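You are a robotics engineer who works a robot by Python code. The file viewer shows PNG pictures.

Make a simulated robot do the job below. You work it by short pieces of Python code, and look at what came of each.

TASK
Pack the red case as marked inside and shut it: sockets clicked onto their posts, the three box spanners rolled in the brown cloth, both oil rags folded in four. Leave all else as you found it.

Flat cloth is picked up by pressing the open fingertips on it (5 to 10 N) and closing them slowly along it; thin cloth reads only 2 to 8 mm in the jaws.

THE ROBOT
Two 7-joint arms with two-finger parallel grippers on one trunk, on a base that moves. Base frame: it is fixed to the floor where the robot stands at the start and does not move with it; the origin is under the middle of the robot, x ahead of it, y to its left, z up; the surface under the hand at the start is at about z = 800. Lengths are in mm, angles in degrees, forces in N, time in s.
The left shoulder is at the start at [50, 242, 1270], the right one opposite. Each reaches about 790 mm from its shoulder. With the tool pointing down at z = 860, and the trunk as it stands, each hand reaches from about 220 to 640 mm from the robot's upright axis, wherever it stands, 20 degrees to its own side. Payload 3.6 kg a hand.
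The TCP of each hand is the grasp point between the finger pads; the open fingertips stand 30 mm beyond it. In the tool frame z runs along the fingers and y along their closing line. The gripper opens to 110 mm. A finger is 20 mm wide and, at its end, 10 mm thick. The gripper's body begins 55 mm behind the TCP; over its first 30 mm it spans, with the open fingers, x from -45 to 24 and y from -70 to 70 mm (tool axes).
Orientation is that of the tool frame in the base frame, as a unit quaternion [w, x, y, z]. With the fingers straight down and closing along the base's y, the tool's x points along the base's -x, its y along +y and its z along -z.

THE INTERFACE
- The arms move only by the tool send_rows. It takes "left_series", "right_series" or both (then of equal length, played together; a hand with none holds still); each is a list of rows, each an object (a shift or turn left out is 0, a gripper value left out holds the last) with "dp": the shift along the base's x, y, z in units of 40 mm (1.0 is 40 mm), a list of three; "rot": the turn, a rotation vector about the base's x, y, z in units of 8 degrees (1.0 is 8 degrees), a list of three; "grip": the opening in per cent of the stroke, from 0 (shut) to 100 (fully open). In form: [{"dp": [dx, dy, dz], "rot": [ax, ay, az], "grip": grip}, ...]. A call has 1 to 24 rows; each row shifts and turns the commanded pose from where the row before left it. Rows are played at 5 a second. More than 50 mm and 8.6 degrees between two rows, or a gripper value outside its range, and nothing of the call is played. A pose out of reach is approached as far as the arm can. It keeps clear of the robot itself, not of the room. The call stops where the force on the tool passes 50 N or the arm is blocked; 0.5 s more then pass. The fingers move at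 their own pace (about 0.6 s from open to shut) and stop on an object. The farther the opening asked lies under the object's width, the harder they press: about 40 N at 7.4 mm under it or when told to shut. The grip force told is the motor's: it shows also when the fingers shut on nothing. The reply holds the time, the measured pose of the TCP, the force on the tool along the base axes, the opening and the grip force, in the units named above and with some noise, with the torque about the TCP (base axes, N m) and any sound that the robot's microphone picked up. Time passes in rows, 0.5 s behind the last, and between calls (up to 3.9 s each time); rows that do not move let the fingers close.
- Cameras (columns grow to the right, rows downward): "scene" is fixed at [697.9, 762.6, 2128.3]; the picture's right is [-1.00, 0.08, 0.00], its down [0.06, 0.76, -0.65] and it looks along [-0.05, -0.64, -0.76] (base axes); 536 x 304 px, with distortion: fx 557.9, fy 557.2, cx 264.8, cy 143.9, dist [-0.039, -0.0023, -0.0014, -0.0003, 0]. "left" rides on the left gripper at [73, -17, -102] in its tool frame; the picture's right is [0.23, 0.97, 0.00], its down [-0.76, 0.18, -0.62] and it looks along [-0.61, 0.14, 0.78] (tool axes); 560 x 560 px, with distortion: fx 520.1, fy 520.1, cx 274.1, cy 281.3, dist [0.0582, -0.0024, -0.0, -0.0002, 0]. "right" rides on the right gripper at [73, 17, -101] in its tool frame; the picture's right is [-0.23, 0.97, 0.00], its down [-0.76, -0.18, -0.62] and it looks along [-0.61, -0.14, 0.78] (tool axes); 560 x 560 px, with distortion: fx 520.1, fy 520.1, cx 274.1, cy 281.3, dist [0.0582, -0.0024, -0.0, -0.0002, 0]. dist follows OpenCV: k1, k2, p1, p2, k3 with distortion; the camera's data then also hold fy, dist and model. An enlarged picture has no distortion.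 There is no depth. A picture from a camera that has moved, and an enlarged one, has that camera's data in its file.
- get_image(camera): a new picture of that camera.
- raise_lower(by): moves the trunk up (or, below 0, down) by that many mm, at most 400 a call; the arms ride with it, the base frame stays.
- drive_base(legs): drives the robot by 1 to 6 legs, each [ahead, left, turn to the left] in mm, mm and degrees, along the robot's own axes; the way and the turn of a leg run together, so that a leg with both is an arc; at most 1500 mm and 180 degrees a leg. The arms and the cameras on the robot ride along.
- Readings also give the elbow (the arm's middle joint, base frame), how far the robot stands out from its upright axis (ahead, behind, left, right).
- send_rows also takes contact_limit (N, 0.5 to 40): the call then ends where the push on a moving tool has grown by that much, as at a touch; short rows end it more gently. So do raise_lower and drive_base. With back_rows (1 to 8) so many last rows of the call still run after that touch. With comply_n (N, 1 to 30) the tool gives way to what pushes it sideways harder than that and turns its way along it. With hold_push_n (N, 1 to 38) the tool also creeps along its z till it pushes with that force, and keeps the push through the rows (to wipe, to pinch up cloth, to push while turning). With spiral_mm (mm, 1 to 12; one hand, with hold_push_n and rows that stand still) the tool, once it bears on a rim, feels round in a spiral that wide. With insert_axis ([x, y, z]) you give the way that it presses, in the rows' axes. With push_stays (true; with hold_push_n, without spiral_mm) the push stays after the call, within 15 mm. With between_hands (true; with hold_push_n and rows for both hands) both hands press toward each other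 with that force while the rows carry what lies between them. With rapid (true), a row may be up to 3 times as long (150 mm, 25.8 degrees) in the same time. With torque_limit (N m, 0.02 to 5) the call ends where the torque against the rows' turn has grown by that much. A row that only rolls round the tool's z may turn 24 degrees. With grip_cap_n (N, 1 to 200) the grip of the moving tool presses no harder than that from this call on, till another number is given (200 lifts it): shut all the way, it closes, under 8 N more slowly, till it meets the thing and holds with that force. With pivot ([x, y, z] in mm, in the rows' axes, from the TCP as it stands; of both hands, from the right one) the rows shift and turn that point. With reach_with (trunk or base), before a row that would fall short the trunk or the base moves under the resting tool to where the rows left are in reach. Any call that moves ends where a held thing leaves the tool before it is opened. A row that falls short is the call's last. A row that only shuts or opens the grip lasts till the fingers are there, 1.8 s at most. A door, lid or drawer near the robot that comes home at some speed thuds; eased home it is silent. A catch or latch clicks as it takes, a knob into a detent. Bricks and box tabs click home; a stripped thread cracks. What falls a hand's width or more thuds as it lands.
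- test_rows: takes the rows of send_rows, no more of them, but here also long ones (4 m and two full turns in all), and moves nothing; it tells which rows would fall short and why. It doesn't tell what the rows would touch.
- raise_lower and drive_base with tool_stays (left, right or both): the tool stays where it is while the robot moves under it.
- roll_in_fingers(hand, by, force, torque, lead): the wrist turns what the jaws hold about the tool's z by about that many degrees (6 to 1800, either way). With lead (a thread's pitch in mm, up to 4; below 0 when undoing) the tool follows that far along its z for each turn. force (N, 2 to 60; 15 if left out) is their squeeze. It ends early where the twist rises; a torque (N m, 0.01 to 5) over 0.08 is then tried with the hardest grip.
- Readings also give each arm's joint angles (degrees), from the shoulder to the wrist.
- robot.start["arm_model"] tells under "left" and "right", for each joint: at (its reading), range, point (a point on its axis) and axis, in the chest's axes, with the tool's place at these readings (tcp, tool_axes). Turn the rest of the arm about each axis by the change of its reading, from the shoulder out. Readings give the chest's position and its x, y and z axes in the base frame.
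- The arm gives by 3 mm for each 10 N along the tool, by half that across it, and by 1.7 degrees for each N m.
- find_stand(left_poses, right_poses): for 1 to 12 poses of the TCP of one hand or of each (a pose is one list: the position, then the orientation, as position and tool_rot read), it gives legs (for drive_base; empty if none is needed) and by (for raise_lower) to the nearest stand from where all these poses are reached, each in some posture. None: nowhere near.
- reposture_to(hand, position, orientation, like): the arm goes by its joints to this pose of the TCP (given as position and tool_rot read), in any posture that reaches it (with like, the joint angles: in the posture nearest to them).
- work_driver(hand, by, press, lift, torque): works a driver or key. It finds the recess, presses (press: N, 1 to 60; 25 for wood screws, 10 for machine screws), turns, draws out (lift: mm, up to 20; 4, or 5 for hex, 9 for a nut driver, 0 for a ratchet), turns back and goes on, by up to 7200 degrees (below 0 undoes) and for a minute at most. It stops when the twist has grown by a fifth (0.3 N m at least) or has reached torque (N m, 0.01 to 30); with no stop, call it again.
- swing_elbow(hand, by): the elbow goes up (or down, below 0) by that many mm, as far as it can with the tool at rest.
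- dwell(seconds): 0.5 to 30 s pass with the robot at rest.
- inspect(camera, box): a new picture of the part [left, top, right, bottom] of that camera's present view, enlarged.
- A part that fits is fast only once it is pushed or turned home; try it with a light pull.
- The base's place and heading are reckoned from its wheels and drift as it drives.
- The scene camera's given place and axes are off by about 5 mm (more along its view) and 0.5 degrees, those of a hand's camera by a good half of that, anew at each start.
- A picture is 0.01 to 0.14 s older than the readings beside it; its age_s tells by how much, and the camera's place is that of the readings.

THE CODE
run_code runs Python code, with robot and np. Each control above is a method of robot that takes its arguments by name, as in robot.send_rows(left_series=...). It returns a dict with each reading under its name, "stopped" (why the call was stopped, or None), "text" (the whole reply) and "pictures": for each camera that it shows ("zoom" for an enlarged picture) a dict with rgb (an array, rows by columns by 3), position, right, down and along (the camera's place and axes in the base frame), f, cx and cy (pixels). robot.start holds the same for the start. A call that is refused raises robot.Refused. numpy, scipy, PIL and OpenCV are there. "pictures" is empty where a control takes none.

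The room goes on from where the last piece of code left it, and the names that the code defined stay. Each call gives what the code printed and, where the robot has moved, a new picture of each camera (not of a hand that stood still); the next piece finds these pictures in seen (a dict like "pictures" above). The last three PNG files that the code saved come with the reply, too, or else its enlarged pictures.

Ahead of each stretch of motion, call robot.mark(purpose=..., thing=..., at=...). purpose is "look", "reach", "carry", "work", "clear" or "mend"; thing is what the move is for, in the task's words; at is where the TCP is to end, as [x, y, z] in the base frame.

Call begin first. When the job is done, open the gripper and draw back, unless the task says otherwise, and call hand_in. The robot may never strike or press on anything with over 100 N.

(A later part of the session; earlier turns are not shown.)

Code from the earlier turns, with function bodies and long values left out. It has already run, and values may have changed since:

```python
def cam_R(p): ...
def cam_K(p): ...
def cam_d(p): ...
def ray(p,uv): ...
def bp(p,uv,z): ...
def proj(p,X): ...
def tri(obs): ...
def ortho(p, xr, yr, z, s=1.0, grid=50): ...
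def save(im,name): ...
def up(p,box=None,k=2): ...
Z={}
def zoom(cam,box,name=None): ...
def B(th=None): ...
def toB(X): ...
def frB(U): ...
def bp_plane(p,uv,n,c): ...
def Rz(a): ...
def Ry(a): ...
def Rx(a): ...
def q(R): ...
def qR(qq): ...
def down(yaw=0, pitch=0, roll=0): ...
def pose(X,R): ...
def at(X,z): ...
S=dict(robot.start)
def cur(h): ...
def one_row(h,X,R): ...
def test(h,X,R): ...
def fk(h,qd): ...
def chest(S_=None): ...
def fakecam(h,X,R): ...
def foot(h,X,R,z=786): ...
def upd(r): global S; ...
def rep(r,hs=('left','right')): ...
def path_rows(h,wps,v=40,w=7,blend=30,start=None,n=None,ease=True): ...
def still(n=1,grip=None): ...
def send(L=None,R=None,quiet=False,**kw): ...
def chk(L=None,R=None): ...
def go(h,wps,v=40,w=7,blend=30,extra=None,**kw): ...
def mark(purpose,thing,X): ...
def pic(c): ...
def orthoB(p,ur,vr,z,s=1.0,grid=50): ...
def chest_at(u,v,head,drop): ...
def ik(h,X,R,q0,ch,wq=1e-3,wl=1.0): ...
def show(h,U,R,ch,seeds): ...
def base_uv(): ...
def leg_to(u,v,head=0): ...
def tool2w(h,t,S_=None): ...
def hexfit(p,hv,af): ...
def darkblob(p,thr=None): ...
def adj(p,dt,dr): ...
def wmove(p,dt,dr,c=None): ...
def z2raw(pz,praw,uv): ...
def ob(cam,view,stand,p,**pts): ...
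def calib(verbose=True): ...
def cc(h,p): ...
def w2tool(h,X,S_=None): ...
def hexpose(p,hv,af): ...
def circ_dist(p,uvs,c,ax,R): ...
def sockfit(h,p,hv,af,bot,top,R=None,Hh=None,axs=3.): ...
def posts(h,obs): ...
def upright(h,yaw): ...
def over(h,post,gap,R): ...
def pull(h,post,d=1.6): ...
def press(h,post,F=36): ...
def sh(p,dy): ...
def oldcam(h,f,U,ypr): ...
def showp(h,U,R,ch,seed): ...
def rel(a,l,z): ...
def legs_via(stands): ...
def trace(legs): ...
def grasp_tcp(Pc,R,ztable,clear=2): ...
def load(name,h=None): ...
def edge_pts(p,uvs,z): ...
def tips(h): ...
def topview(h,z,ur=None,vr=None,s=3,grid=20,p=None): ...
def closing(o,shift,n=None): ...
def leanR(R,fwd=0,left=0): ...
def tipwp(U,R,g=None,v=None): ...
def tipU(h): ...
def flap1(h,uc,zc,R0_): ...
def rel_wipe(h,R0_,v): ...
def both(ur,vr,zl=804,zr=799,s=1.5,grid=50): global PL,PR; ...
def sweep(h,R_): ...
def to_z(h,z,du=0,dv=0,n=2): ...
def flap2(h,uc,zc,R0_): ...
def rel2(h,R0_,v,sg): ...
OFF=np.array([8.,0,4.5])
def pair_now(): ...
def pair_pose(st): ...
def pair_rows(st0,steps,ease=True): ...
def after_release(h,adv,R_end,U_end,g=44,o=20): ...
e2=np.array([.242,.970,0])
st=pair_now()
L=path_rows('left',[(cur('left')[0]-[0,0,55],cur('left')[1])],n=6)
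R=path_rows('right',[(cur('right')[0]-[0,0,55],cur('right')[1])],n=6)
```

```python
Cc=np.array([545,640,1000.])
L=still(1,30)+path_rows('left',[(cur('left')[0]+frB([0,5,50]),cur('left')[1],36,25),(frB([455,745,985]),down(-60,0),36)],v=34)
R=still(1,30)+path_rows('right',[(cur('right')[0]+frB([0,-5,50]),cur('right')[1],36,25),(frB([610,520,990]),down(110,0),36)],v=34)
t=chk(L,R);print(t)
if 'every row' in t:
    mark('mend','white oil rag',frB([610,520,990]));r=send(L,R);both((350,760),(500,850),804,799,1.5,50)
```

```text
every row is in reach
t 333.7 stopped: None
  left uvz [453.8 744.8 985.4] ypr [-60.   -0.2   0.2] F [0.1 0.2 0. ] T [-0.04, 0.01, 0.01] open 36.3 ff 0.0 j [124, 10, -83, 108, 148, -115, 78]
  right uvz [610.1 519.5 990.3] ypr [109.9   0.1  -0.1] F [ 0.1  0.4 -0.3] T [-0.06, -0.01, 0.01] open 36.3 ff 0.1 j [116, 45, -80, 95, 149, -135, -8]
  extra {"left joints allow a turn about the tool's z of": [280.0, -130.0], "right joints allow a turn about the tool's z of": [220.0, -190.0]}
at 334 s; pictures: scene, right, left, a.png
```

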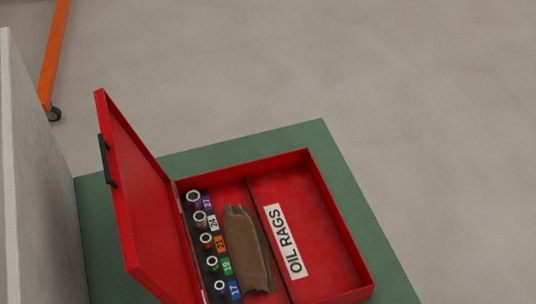

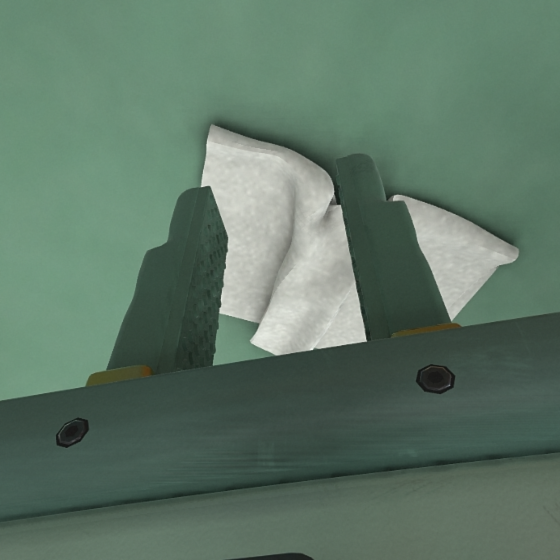

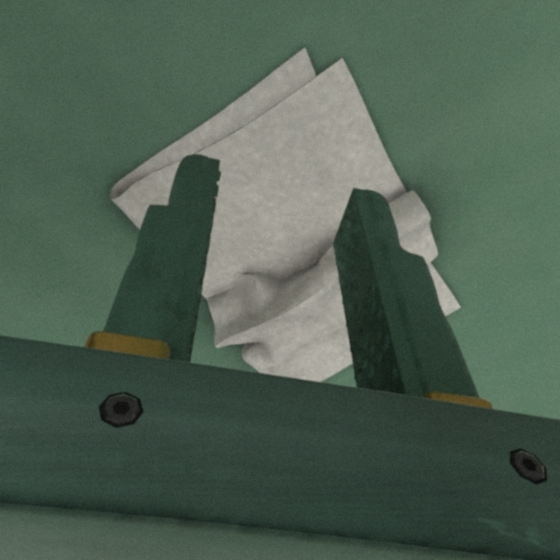

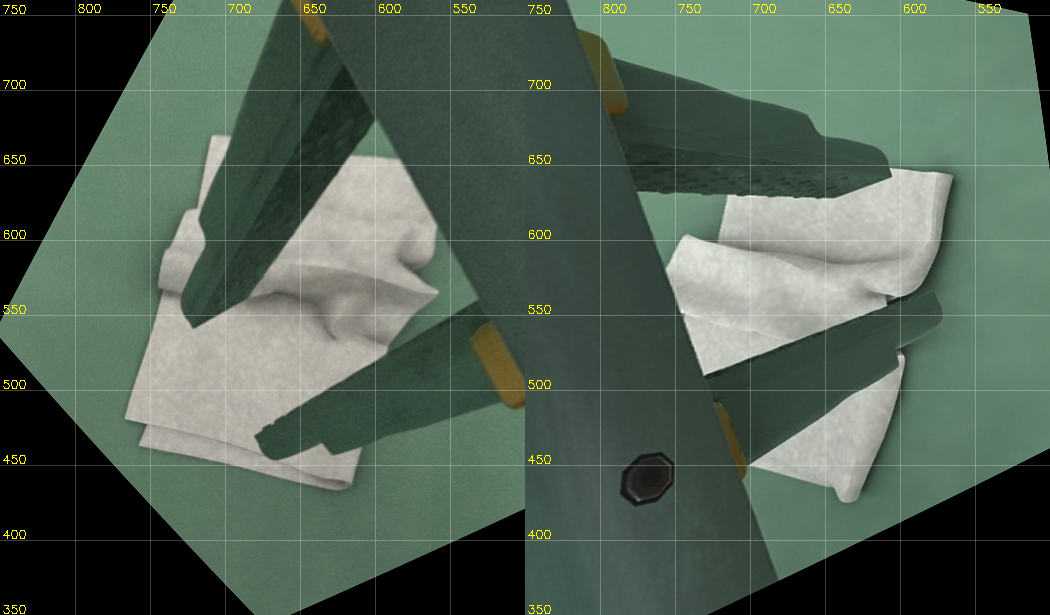

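```python
RR=down(170,0);RL=down(-17,0)
XR=frB([625,583,858]);XL=frB([458,630,862])
R=path_rows('right',[(XR,RR,42)],v=30);L=path_rows('left',[(XL,RL,42)],v=30)
t=chk(L,R);print(t)
if 'every row' in t:
    mark('mend','white oil rag',XR-[0,0,30]);r=send(L,R)
    save(np.hstack([topview('left',808),topview('right',803)]),'a.png')
```

```text
every row is in reach
t 336.2 stopped: None
  left uvz [459.1 630.2 862.6] ypr [-17.1  -0.1  -0. ] F [0.1 0.3 0.2] T [-0.05, 0.0, 0.0] open 42.1 ff 0.0 j [116, -11, -98, 90, 129, -96, 111]
  right uvz [624.6 582.5 857.6] ypr [170.1   0.1   0.2] F [ 0.5  0.6 -0.1] T [-0.11, 0.04, 0.0] open 42.1 ff 0.1 j [86, 33, -60, 95, 127, -140, -62]
  extra {"left joints allow a turn about the tool's z of": [320.0, -90.0], "right joints allow a turn about the tool's z of": [280.0, -120.0]}
Traceback (most recent call last):
  File "code129", line 7, in <module>
    save(np.hstack([topview('left',808),topview('right',803)]),'a.png')
         ~~~~~~~~~^^^^^^^^^^^^^^^^^^^^^^^^^^^^^^^^^^^^^^^^^^^^
ValueError: all the input array dimensions except for the concatenation axis must match exactly, but along dimension 0, the array at index 0 has size 481 and the array at index 1 has size 480
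at 336 s; pictures: scene, right, left
```

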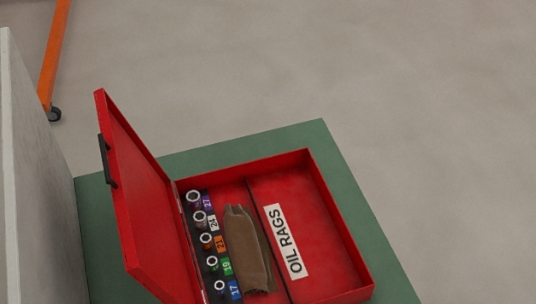

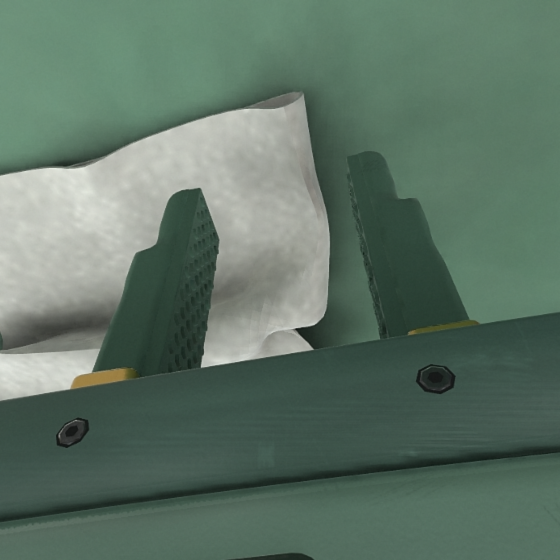

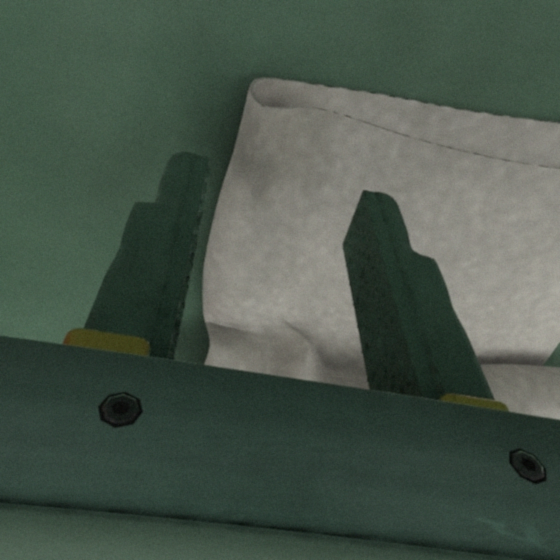

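```python
def hs(*ims):
    H=min(i.shape[0] for i in ims);return np.hstack([i[:H] for i in ims])
def tv(zl=805,zr=800,**k): save(hs(topview('left',zl,**k),topview('right',zr,**k)),'a.png')
tv(807,802)
```

```text
at 336 s; pictures: a.png
```

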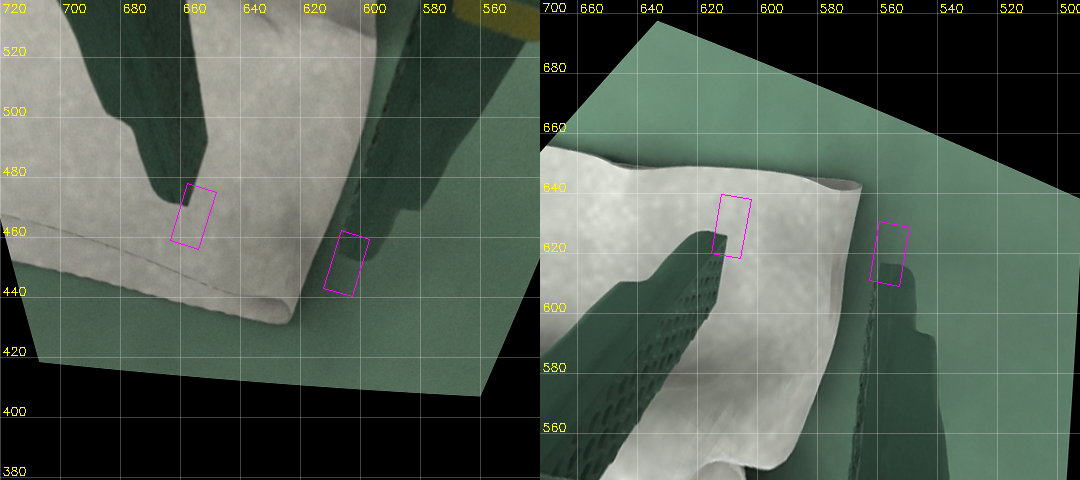

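```python
RR2=leanR(RR,0,-2.5);RL2=leanR(RL,0,-2.5)
R=path_rows('right',[tipwp([624.5,584,803.5],RR2)],n=3);L=path_rows('left',[tipwp([460,631,808],RL2)],n=3)
r=send(L,R,quiet=True)
rows=still(4)+closing(42,frB(e2*8),7)
r=send(rows,rows,hold_push_n=6)
```

```text
t 340.0 stopped: None
  left uvz [460.2 636.5 834. ] ypr [-17.   -0.4   2.5] F [-0.1 -1.4  6. ] T [-0.01, 0.01, 0.01] open 9.4 ff 37.4 j [114, -12, -102, 89, 127, -95, 111]
  right uvz [626.4 589.6 829.5] ypr [170.1   0.4  -3. ] F [-0.2 -2.2  8.3] T [0.0, -0.04, 0.0] open 7.4 ff 12.6 j [78, 31, -55, 94, 120, -137, -66]
  extra {"left joints allow a turn about the tool's z of": [320.0, -90.0], "right joints allow a turn about the tool's z of": [280.0, -120.0]}
at 340 s; pictures: scene, right, left
```

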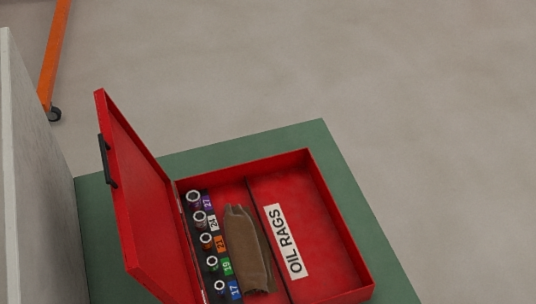

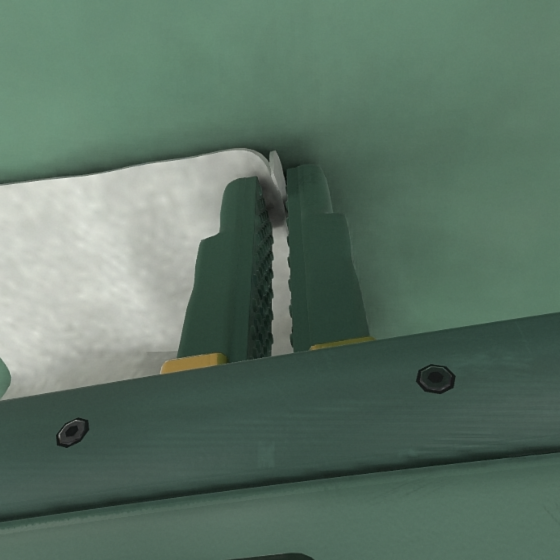

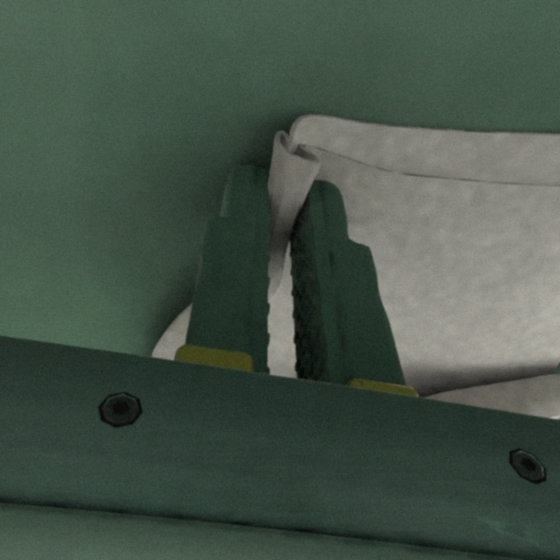

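```python
st=pair_now();print(st)
phi=84;C0=np.array([558,640,943.]);dv=np.array([np.cos(np.radians(phi)),np.sin(np.radians(phi)),0])
steps=[(5,dict(C=st['C']+[3,8,45],s=112)),(6,dict(C=C0,s=127,phi=phi))]
L,R,st1=pair_rows(st,steps)
L2,R2_,_=pair_rows(st,steps+[(6,dict(C=C0+dv*175-[0,0,138],lean=8))])
t=chk(L2,R2_);print(t)
if 'every row' in t:
    mark('mend','white oil rag',pair_pose(st1)['right'][0]);r=send(L,R)
```

```text
{'C': array([539.4, 614.5, 799.5]), 'phi': np.float64(75.00523500455259), 's': np.float64(90.1576382969419), 'lean': 0.0, 'pitch': 0.0}
right hand would fall short: row 17, 18 (row 17: joint 2 at its end (1 is at the shoulder); short by 6.0 mm and 0.0 degrees; the last pose is in reach with the trunk moved by -100.0 mm; with reach_with the robot looks for a place from which the rows are in reach)
at 340 s; pictures: scene
```

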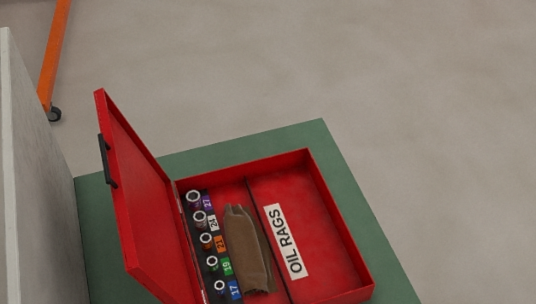

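```python
C0=np.array([556,615,943.])
steps=[(5,dict(C=st['C']+[3,0,45],s=112)),(6,dict(C=C0,s=127,phi=phi))]
L,R,st1=pair_rows(st,steps)
L2,R2_,_=pair_rows(st,steps+[(6,dict(C=C0+dv*180-[0,0,138],lean=5))])
t=chk(L2,R2_);print(t)
if 'every row' in t:
    mark('mend','white oil rag',pair_pose(st1)['right'][0]);r=send(L,R)
```

```text
every row is in reach
t 342.8 stopped: None
  left uvz [438.6 629.6 975.2] ypr [-6.3 -0.4 -0.1] F [-0.1  0.3 -0.4] T [-0.07, -0.02, 0.01] open 8.2 ff 33.8 j [133, -11, -92, 89, 148, -101, 122]
  right uvz [682.9 603.1 970.1] ypr [173.8  -0.2   0.4] F [ 0.   0.1 -0.3] T [-0.01, 0.0, -0.03] open 2.7 ff 40.0 j [107, 23, -69, 72, 139, -143, -70]
  extra {"left joints allow a turn about the tool's z of": [340.0, -70.0], "right joints allow a turn about the tool's z of": [280.0, -110.0]}
at 343 s; pictures: scene, right, left
```

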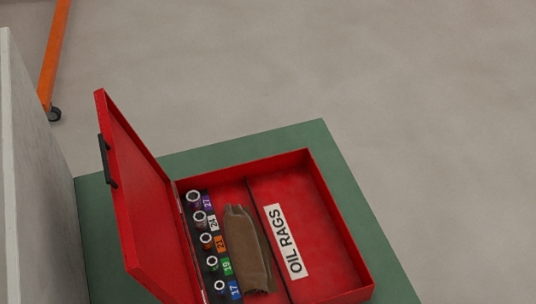

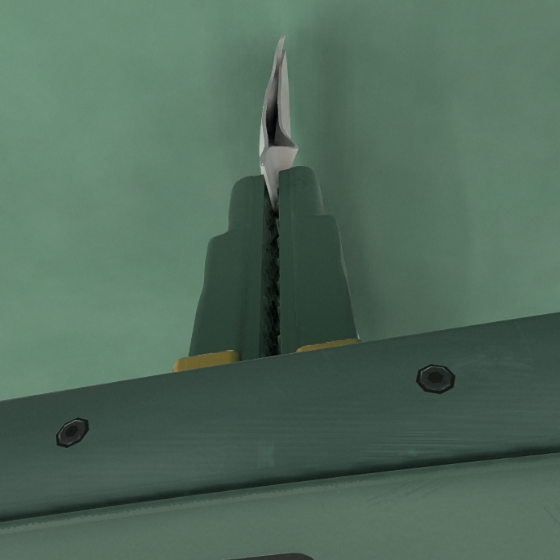

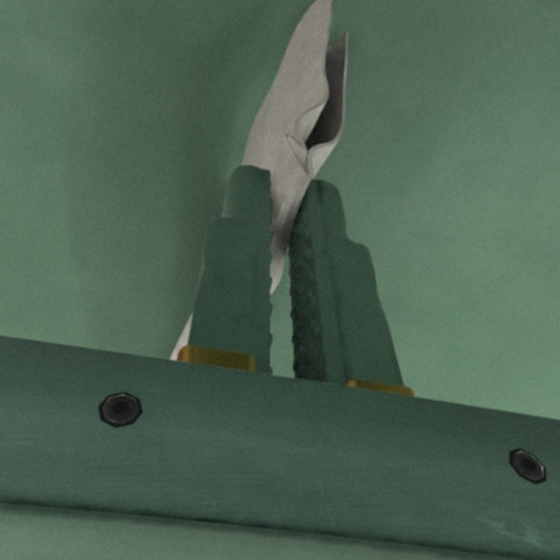

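```python
L,R,st2=pair_rows(st1,[(3,dict(C=C0+dv*32-[0,0,26],s=129)),(9,dict(C=C0+dv*158-[0,0,138],lean=5))])
t=chk(L,R);print(t)
if 'every row' in t:
    mark('mend','white oil rag',pair_pose(st2)['right'][0]);r=send(L,R);print(tipU('left'),tipU('right'))
```

```text
every row is in reach
t 347.3 stopped: None
  left uvz [452.4 787.8 839.9] ypr [-5.7  0.  -4.8] F [ 0.7 -0.2  0.7] T [-0.09, 0.03, 0.03] open 8.6 ff 33.8 j [115, 20, -102, 122, 117, -88, 120]
  right uvz [701.2 761.  835.1] ypr [173.9   0.4   5. ] F [ 0.7 -0.6  4.3] T [-0.13, 0.09, -0.01] open 2.7 ff 40.2 j [96, -8, -68, 39, 106, -125, -86]
  extra {"left joints allow a turn about the tool's z of": [330.0, -110.0], "right joints allow a turn about the tool's z of": [270.0, -80.0]}
[452.1 785.3 810. ] [700.7 758.4 805.2]
at 347 s; pictures: scene, right, left
```

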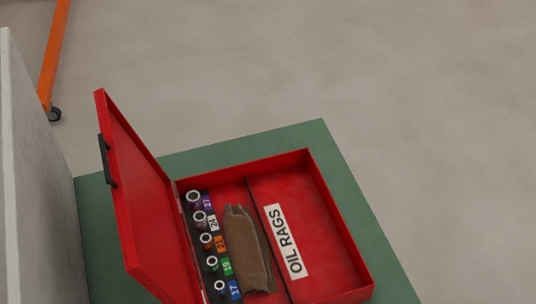

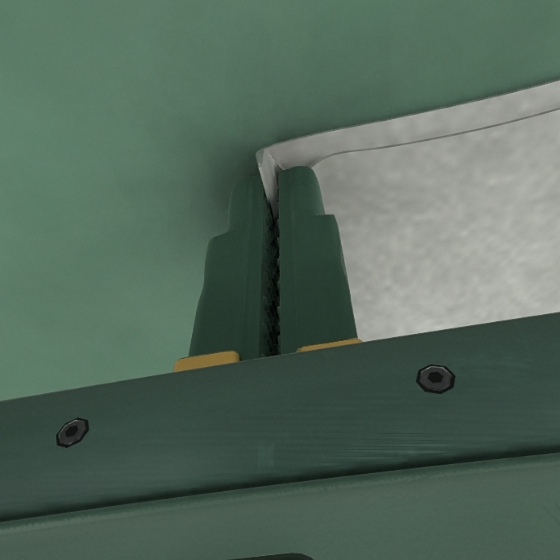

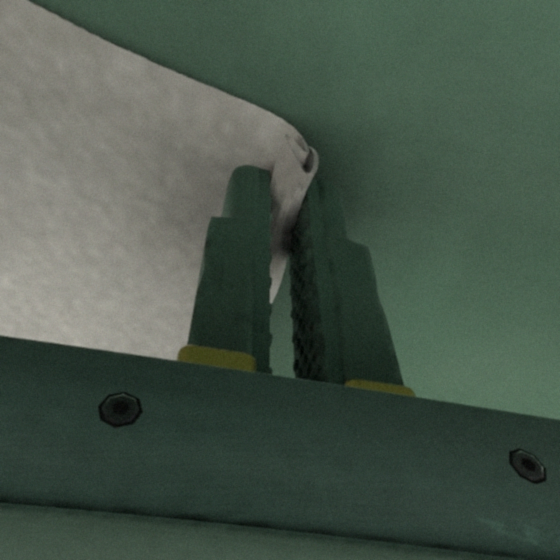

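```python
e2=dv.copy();Cc=np.array([566,705,990.])
L=after_release('left',dv*20+[0,0,1],down(-96,0),Cc+e2*135+OFF,o=24);R=after_release('right',dv*16+[0,0,3],down(84,0),Cc-e2*135)
t=chk(L,R);print(len(L),len(R),t)
if 'every row' in t:
    mark('clear','white oil rag',frB(Cc-e2*135));r=send(L,R);both((380,780),(560,860),804,799,1.7,50)
```

```text
19 19 every row is in reach
t 351.5 stopped: None
  left uvz [588.4 839.6 993.8] ypr [-96.    0.3  -0.3] F [0.1 0.2 0. ] T [-0.03, 0.02, 0.01] open 44.5 ff 0.0 j [117, 22, -79, 91, 148, -131, 23]
  right uvz [552.5 570.8 989.6] ypr [84.2 -0.2 -0.2] F [ 0.5  0.6 -0.5] T [-0.1, 0.04, 0.0] open 43.7 ff 0.0 j [126, 44, -91, 109, 149, -121, 23]
  extra {"left joints allow a turn about the tool's z of": [220.0, -190.0], "right joints allow a turn about the tool's z of": [190.0, -220.0]}
at 351 s; pictures: scene, right, left, a.png
```

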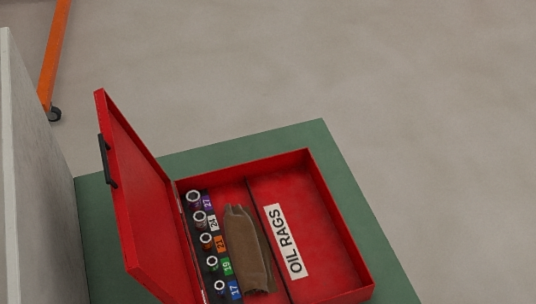

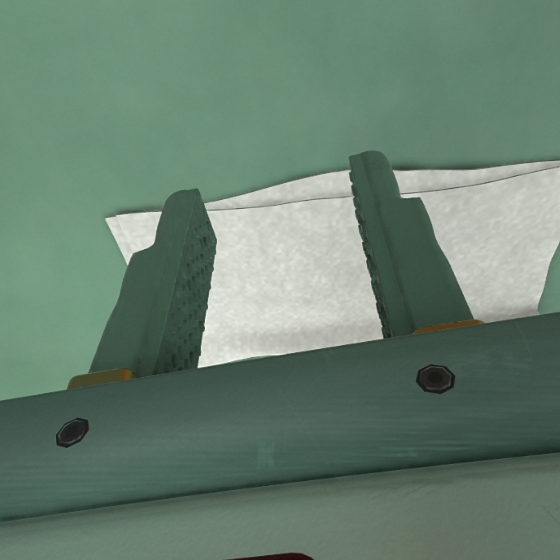

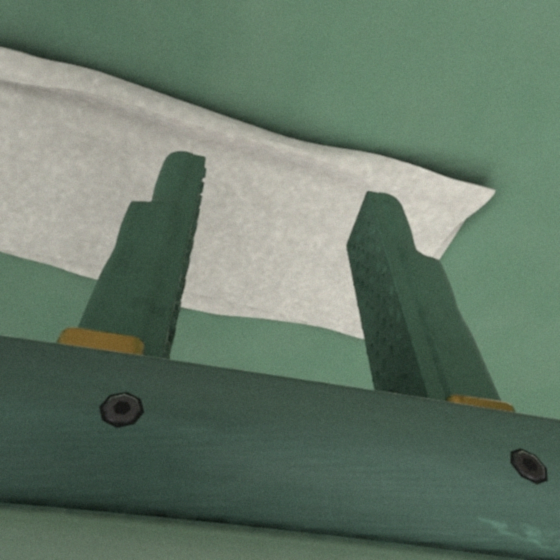

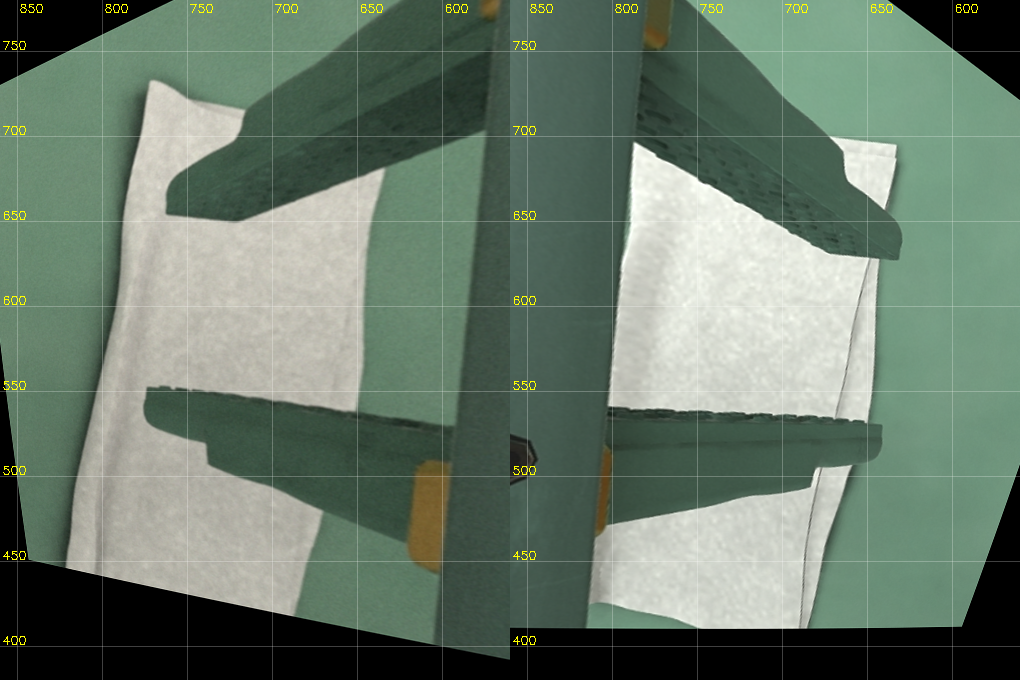

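```python
st=dict(C=np.array([558,719,808.]),phi=-11,s=56,lean=0,pitch=4)
Pp=pair_pose(st)
L=path_rows('left',[(Pp['left'][0]+[0,0,45],Pp['left'][1],46),(Pp['left'][0],Pp['left'][1],46,20)],n=8)
R=path_rows('right',[(Pp['right'][0]+[0,0,45],Pp['right'][1],46),(Pp['right'][0],Pp['right'][1],46,20)],n=8)
t=chk(L,R);print(t)
if 'every row' in t:
    mark('reach','white oil rag',Pp['right'][0]-[0,0,8]);r=send(L,R);tv(805,800)
```

```text
every row is in reach
t 353.6 stopped: None
  left uvz [577.7 776.  842.2] ypr [-101.1    3.6    0. ] F [-0.   0.4  0.5] T [-0.04, -0.01, 0.01] open 44.5 ff 0.1 j [94, 15, -76, 93, 120, -120, 15]
  right uvz [546.6 661.7 838.2] ypr [78.9  4.1  0.1] F [ 0.1 -0.  -0.2] T [0.0, 0.01, 0.01] open 46.4 ff 0.1 j [104, 34, -91, 112, 119, -102, 31]
  extra {"left joints allow a turn about the tool's z of": [210.0, -210.0], "right joints allow a turn about the tool's z of": [180.0, -230.0]}
at 354 s; pictures: scene, right, left, a.png
```

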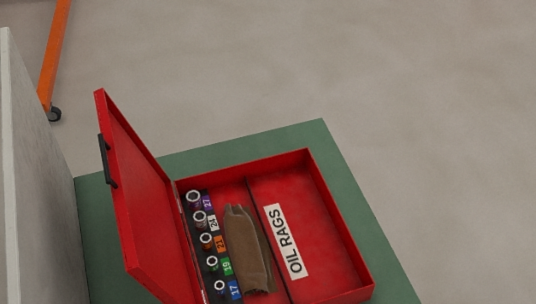

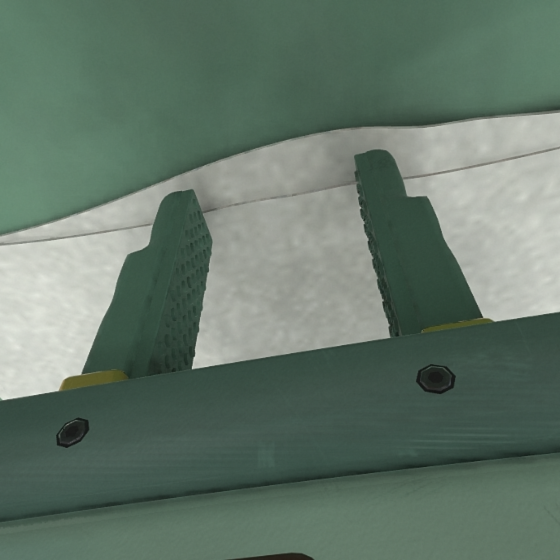

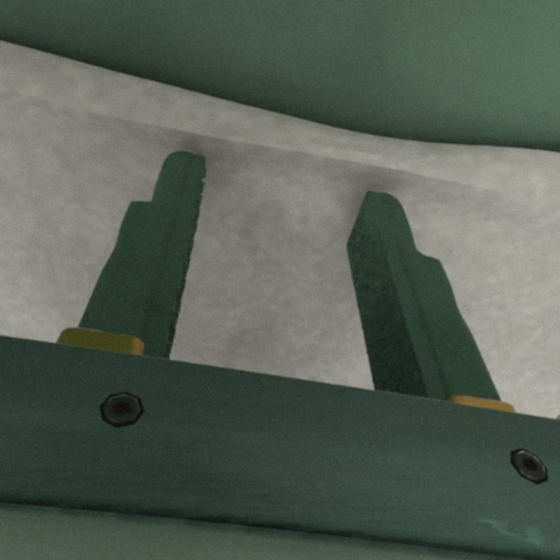

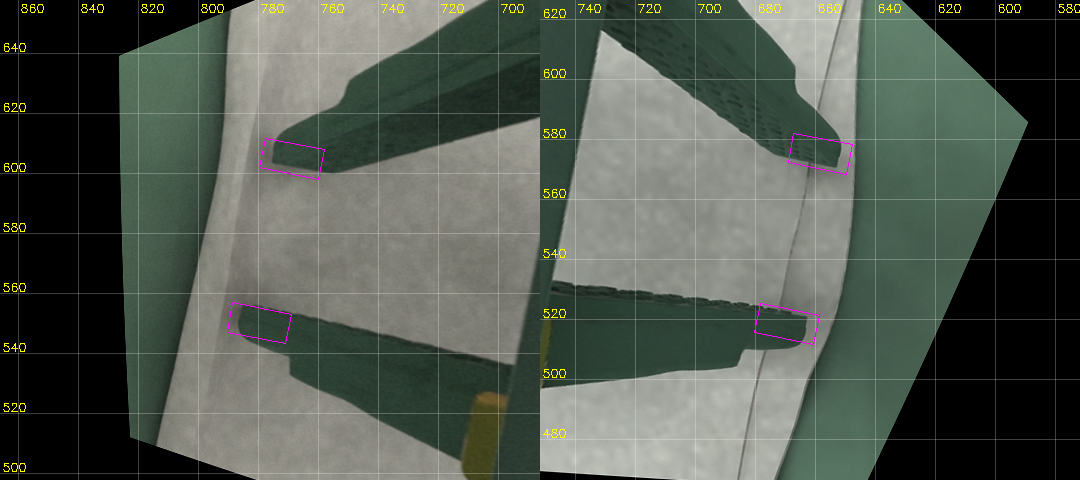

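```python
print(st, base_uv(), chest())
print(tipU('left'),tipU('right'))
pl=pic('left'); pr=pic('right')
from PIL import Image
Image.fromarray(np.hstack([pl['rgb'],pr['rgb']])).save('a.png')
```

```text
{'C': array([558., 719., 808.]), 'phi': -11, 's': 56, 'lean': 0, 'pitch': 4} [ 56.  762.2   0.2] (array([ -19.2,  777.5, 1055.7]), array([[ 0.9, -0.2,  0.3],
       [ 0.2,  1. ,  0.1],
       [-0.3,  0. ,  1. ]]))
[577.4 774.1 812.3] [547.  663.8 808.3]
at 354 s; pictures: a.png
```

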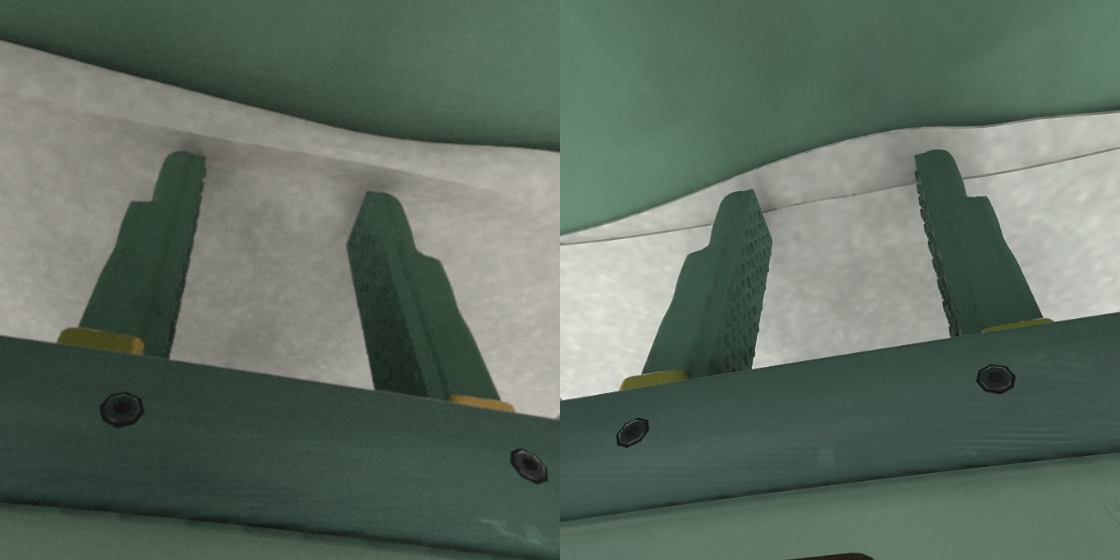

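```python
mark('work','white oil rag (second fold)',cur('right')[0]-[0,0,8])
rows=still(5)+closing(46,[0,0,0],7)
r=send(rows,rows,hold_push_n=7)
print(tipU('left'),tipU('right'))
stn=pair_now();print(stn)
```

```text
t 361.1 stopped: None
  left uvz [576.9 774.9 833.7] ypr [-101.2    3.6    0.3] F [-0.5 -0.7  7.1] T [-0.02, -0.01, -0.02] open 6.2 ff 7.3 j [92, 14, -77, 93, 118, -119, 15]
  right uvz [546.5 663.  828.6] ypr [78.7  4.  -0.2] F [0.2 2.2 7. ] T [0.02, 0.0, 0.0] open 3.1 ff 38.6 j [103, 33, -91, 111, 117, -101, 31]
  extra {'left_mean force': [-0.2, -0.54, 6.35], 'right_mean force': [-0.27, 1.48, 6.22], "left joints allow a turn about the tool's z of": [210.0, -210.0], "right joints allow a turn about the tool's z of": [170.0, -230.0]}
[576.7 773.  803.8] [547.  665.  798.7]
{'C': array([557.8, 719. , 799. ]), 'phi': np.float64(-11.38221140868166), 's': np.float64(55.09078082504442), 'lean': 0.0, 'pitch': 0.0}
at 361 s; pictures: scene, right, left
```

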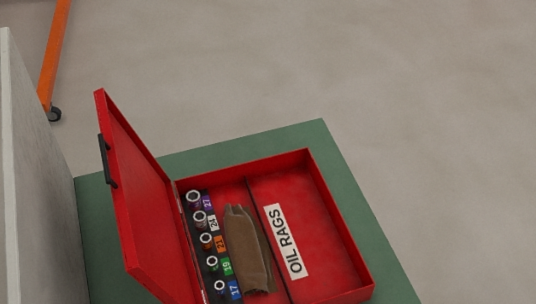

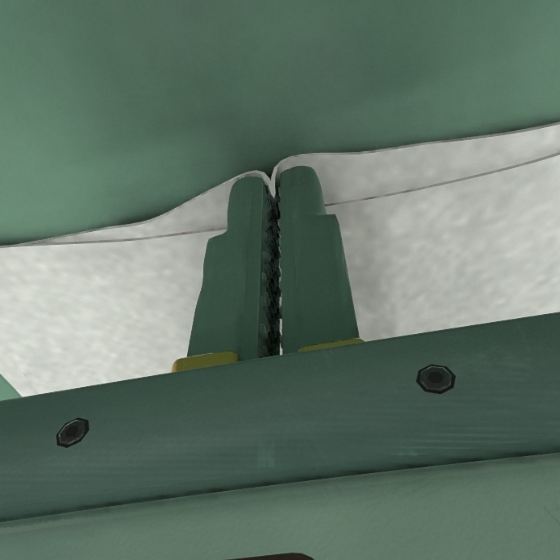

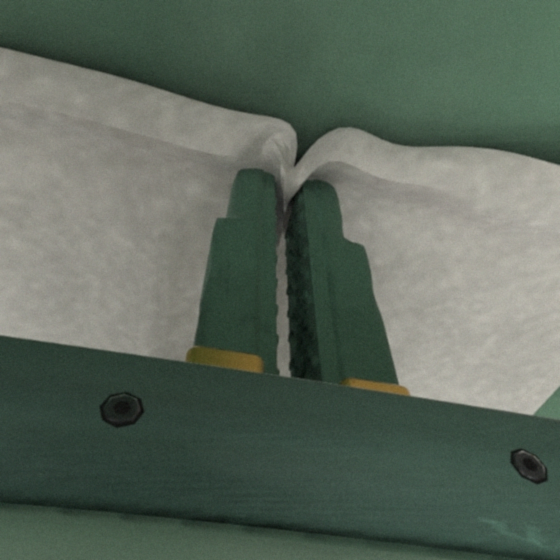

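```python
st=dict(C=np.array([557.8,719,799.]),phi=-11.4,s=55,lean=0,pitch=4)
L,R,st2=pair_rows(st,[(1,dict(C=[557.8,719,808])),(3,dict(C=[557.8,719,875],phi=-9))])
print(chk(L,R))
mark('work','white oil rag (second fold)',pair_pose(st2)['right'][0])
r=send(L,R);st=st2
```

```text
every row is in reach
t 362.8 stopped: None
  left uvz [574.7 775.3 906.3] ypr [-98.8   4.2  -0.2] F [-0.5 -1.6  0. ] T [-0.08, -0.03, -0.02] open 2.7 ff 40.2 j [103, 15, -77, 93, 131, -122, 21]
  right uvz [549.3 661.7 900.8] ypr [81.   4.1  0.2] F [ 0.7  1.9 -0.5] T [0.03, 0.04, -0.01] open 3.1 ff 38.2 j [112, 33, -89, 110, 130, -106, 30]
  extra {"left joints allow a turn about the tool's z of": [220.0, -200.0], "right joints allow a turn about the tool's z of": [190.0, -240.0]}
at 363 s; pictures: scene, right, left
```

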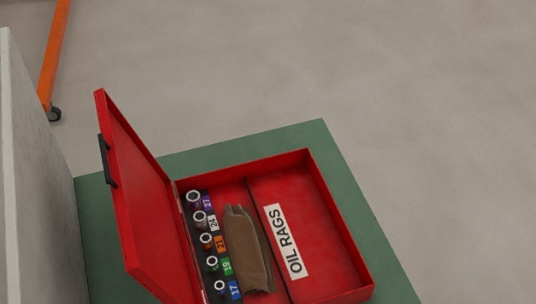

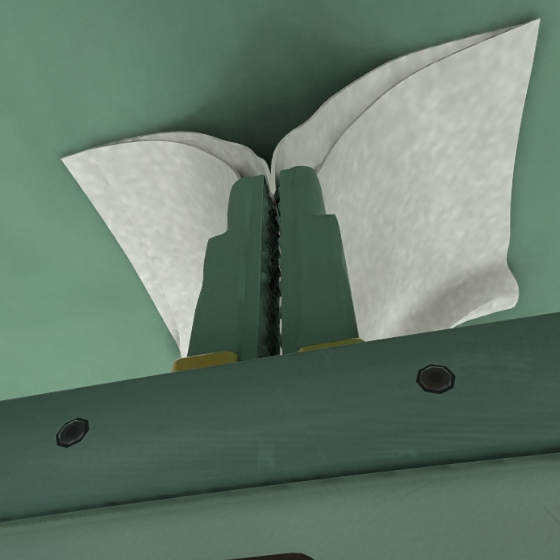

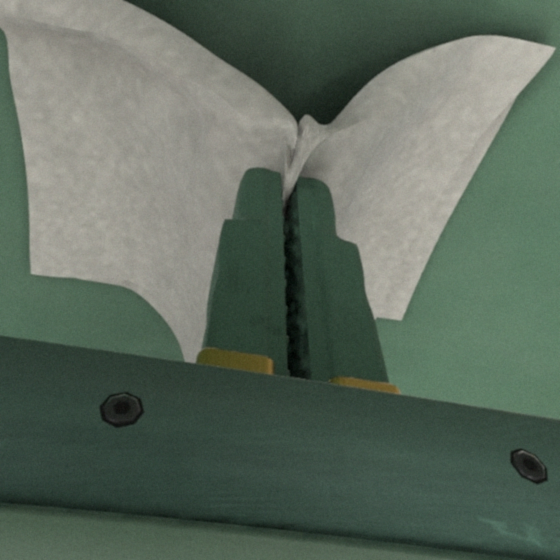

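```python
both((380,760),(600,880),s=1.5)
L,R,st2=pair_rows(st,[(5,dict(C=[540,719,975],phi=-2,pitch=4))])
print(chk(L,R))
```

```text
every row is in reach
at 363 s; pictures: scene, a.png
```

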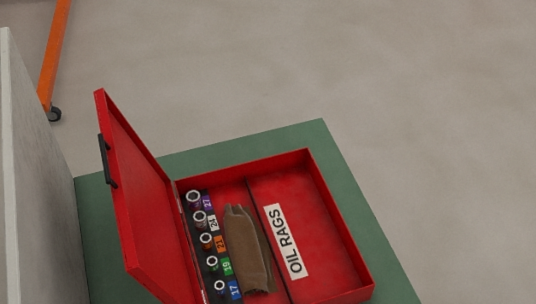

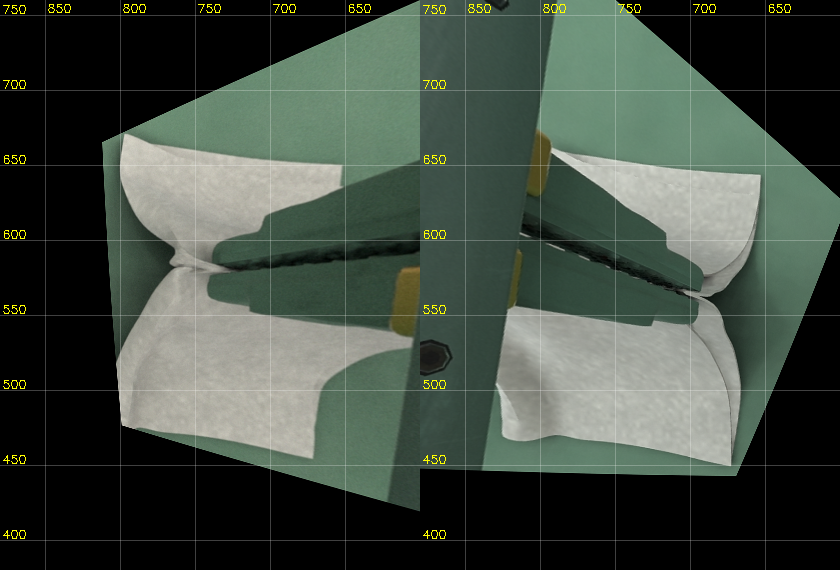

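```python
L,R,st2=pair_rows(st,[(2,dict(C=[556,719,935],phi=-5)),(4,dict(C=[470,719,1040],phi=0,pitch=4))])
t=chk(L,R);print(t)
print({k:v for k,v in S.items() if 'stand' in k or 'robot' in k})
if 'every row' in t:
    mark('carry','white oil rag',pair_pose(st2)['right'][0])
    r=send(L,R);st=st2
```

```text
every row is in reach
{'robot x, y, heading': [-120.8, 754.6, 13.5], 'stands out': [580.0, 310.0, 360.0, 450.0]}
t 364.7 stopped: None
  left uvz [ 477.6  776.6 1075.3] ypr [-90.1   4.   -0.1] F [-0.4 -2.7  0. ] T [-0.19, -0.07, -0.04] open 2.7 ff 39.8 j [132, 17, -78, 101, 161, -123, 43]
  right uvz [ 469.1  662.2 1070.6] ypr [89.9  4.  -0.1] F [ 0.1  3.3 -0.9] T [0.1, -0.02, -0.05] open 3.1 ff 37.8 j [139, 34, -85, 113, 164, -117, 33]
  extra {"left joints allow a turn about the tool's z of": [220.0, -150.0], "right joints allow a turn about the tool's z of": [150.0, -210.0]}
at 365 s; pictures: scene, right, left
```

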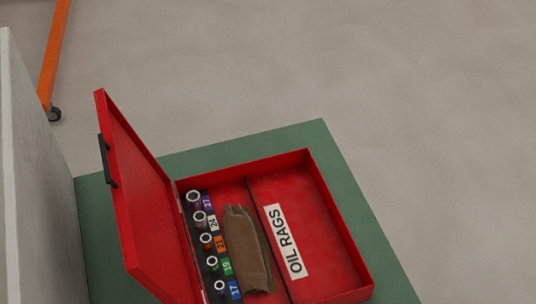

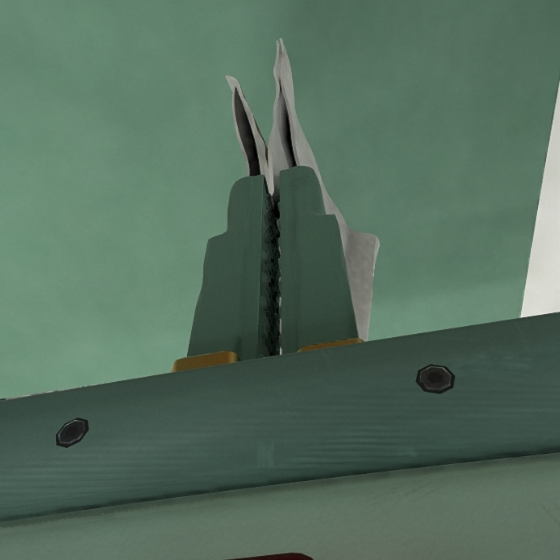

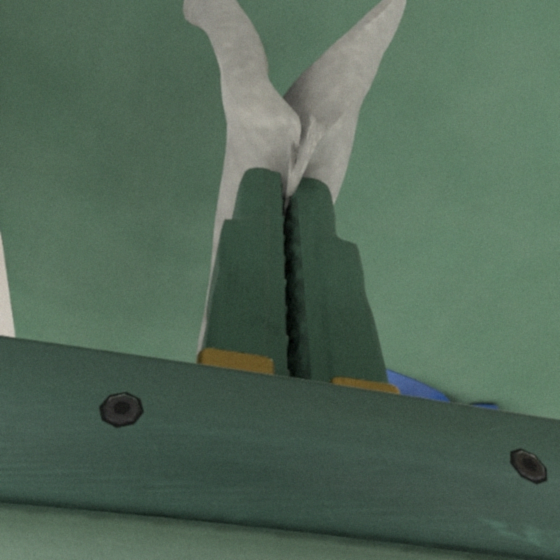

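```python
leg=leg_to(56,-200,0);print(leg)
mark('carry','white oil rag',frB([469,662-962,1070]))
r=upd(robot.drive_base(legs=[leg]));rep(r,['left','right']);print(base_uv(),pair_now())
```

```text
[-1.7147937256248247, -962.1497466892673, -0.1999999999999993]
t 370.4 stopped: None
  left uvz [ 481.6 -194.6 1074.5] ypr [-90.    4.   -0.1] F [-0.  -1.8  0. ] T [-0.11, 0.0, -0.04] open 2.7 ff 40.1 j [132, 17, -78, 101, 161, -123, 43]
  right uvz [ 473.3 -308.1 1070.1] ypr [90.   4.1  0. ] F [ 0.4  2.5 -0.6] T [0.02, 0.02, -0.05] open 3.1 ff 38.0 j [139, 34, -85, 113, 164, -117, 33]
[  61.7 -210.5    0.4] {'C': array([ 473.5, -251.4, 1040.1]), 'phi': np.float64(-0.16693095678563394), 's': np.float64(54.651953934481256), 'lean': 0.0, 'pitch': 0.0}
at 370 s; pictures: scene, right, left
```

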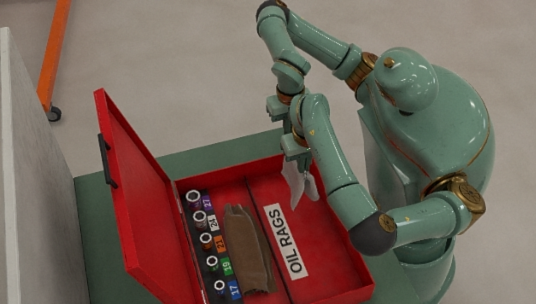

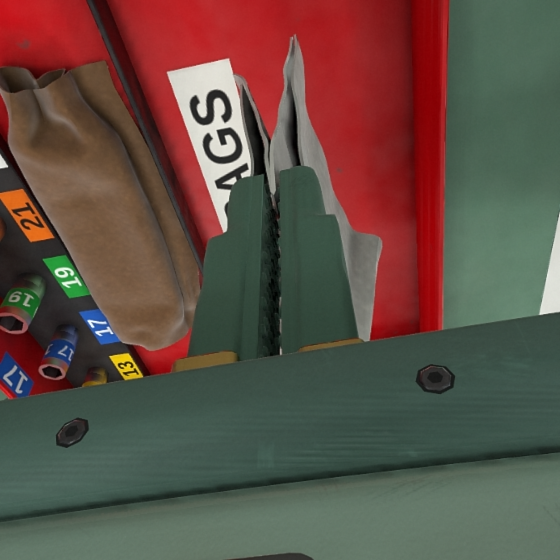

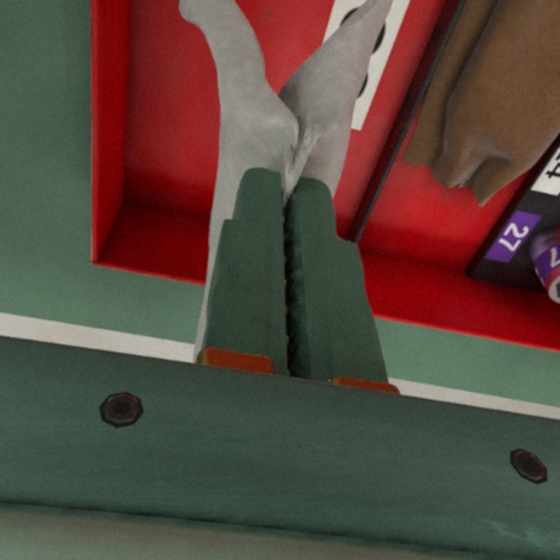

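```python
PR=cc('right',pic('right'));PL=cc('left',pic('left'))
def bpz(p,px,z): return toB(bp(p,px,z)).round(1)
print('L rim corner',bpz(PL,(92,262),886),'rim',bpz(PL,(92,5),886),bpz(PL,(550,343),886))
print('L floor corner',bpz(PL,(128,202),804),bpz(PL,(128,5),804),'divider',bpz(PL,(352,245),804),bpz(PL,(465,5),832))
print('R rim',bpz(PR,(447,5),882),bpz(PR,(443,325),882),'floor',bpz(PR,(413,5),800),bpz(PR,(419,325),800))
print('R divider',bpz(PR,(88,5),828),bpz(PR,(200,270),828))
z=zoom('scene',(240,100,360,230))
Image.fromarray(z['rgb']).save('a.png')
```

```text
L rim corner [ 386.  -380.1  886. ] rim [ 389.4 -208.7  886. ] [ 749.6 -384.   886. ]
L floor corner [ 393.9 -382.4  804. ] [ 390.2 -230.9  804. ] divider [ 590.9 -383.5  804. ] [ 587.8 -178.7  832. ]
R rim [ 384.6 -296.7  882. ] [387.7 -52.5 882. ] floor [ 385.8 -274.5  800. ] [392.9  38.  800. ]
R divider [ 579.5 -327.   828. ] [ 582.3 -112.7  828. ]
at 370 s; pictures: a.png
```

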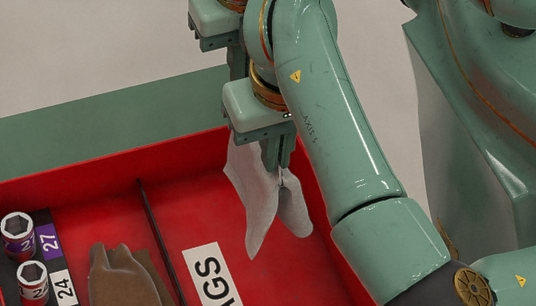

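```python
X,e=tri([(PL,(186,10)),(PR,(378,238))]);print('near half, fold corner',toB(X).round(),e)
for z_ in (890,910,930):
    print(z_,'L near',bpz(PL,(186,10),z_+4),'L far',bpz(PL,(405,0),z_+4),'R near',bpz(PR,(295,37),z_),'R far',bpz(PR,(228,77),z_),'R nearfold',bpz(PR,(378,238),z_))
save(hs(PL['rgb'],PR['rgb']),'a.png')
```

```text
near half, fold corner [ 436. -189.  922.] [1.8, 1.8]
890 L near [ 435.4 -197.7  894. ] L far [ 536.5 -170.6  894. ] R near [ 461.8 -302.7  890. ] R far [ 500.8 -291.2  890. ] R nearfold [ 431.9 -162.5  890. ]
910 L near [ 437.4 -191.5  914. ] L far [ 531.1 -166.4  914. ] R near [ 461.4 -309.1  910. ] R far [ 497.6 -298.5  910. ] R nearfold [ 433.5 -178.9  910. ]
930 L near [ 439.4 -185.4  934. ] L far [ 525.8 -162.3  934. ] R near [ 461.  -315.6  930. ] R far [ 494.5 -305.7  930. ] R nearfold [ 435.2 -195.3  930. ]
at 370 s; pictures: a.png
```

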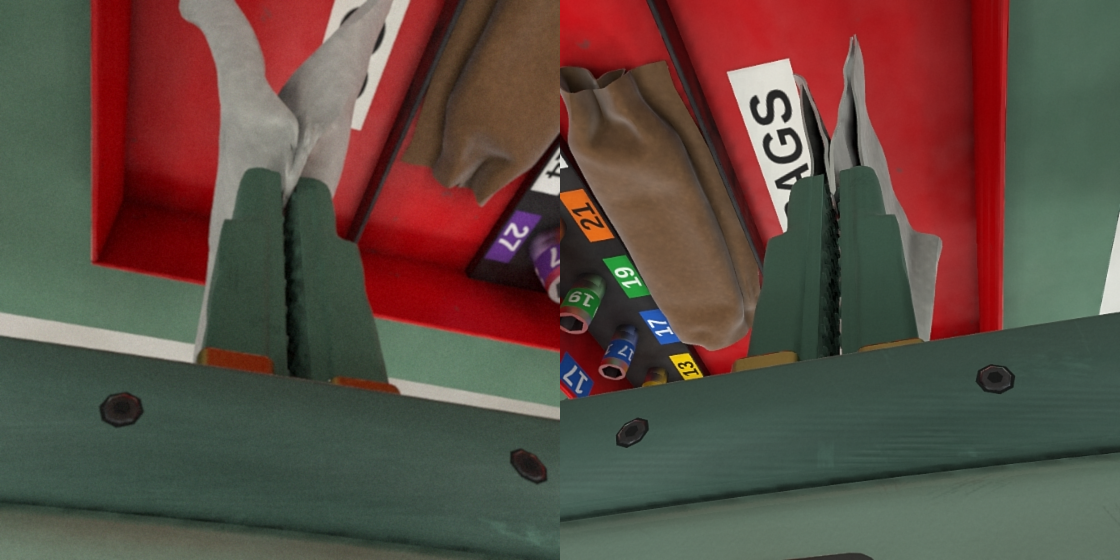

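```python
st=dict(C=np.array([473.5,-251.4,1040.]),phi=0,s=54.7,lean=0,pitch=4)
for ph,cu,ln in ((-88,473,1),(88,493,-1)):
    L,R,s2=pair_rows(st,[(12,dict(C=[cu,-110,990],phi=ph)),(3,dict(C=[cu,-120,935],lean=8*ln)),(3,dict(C=[cu,-200,915])),(5,dict(C=[cu,-320,812]))])
    print(ph,len(L),chk(L,R))
```

```text
-88 24 every row is in reach
88 24 every row is in reach
at 370 s; pictures: scene
```

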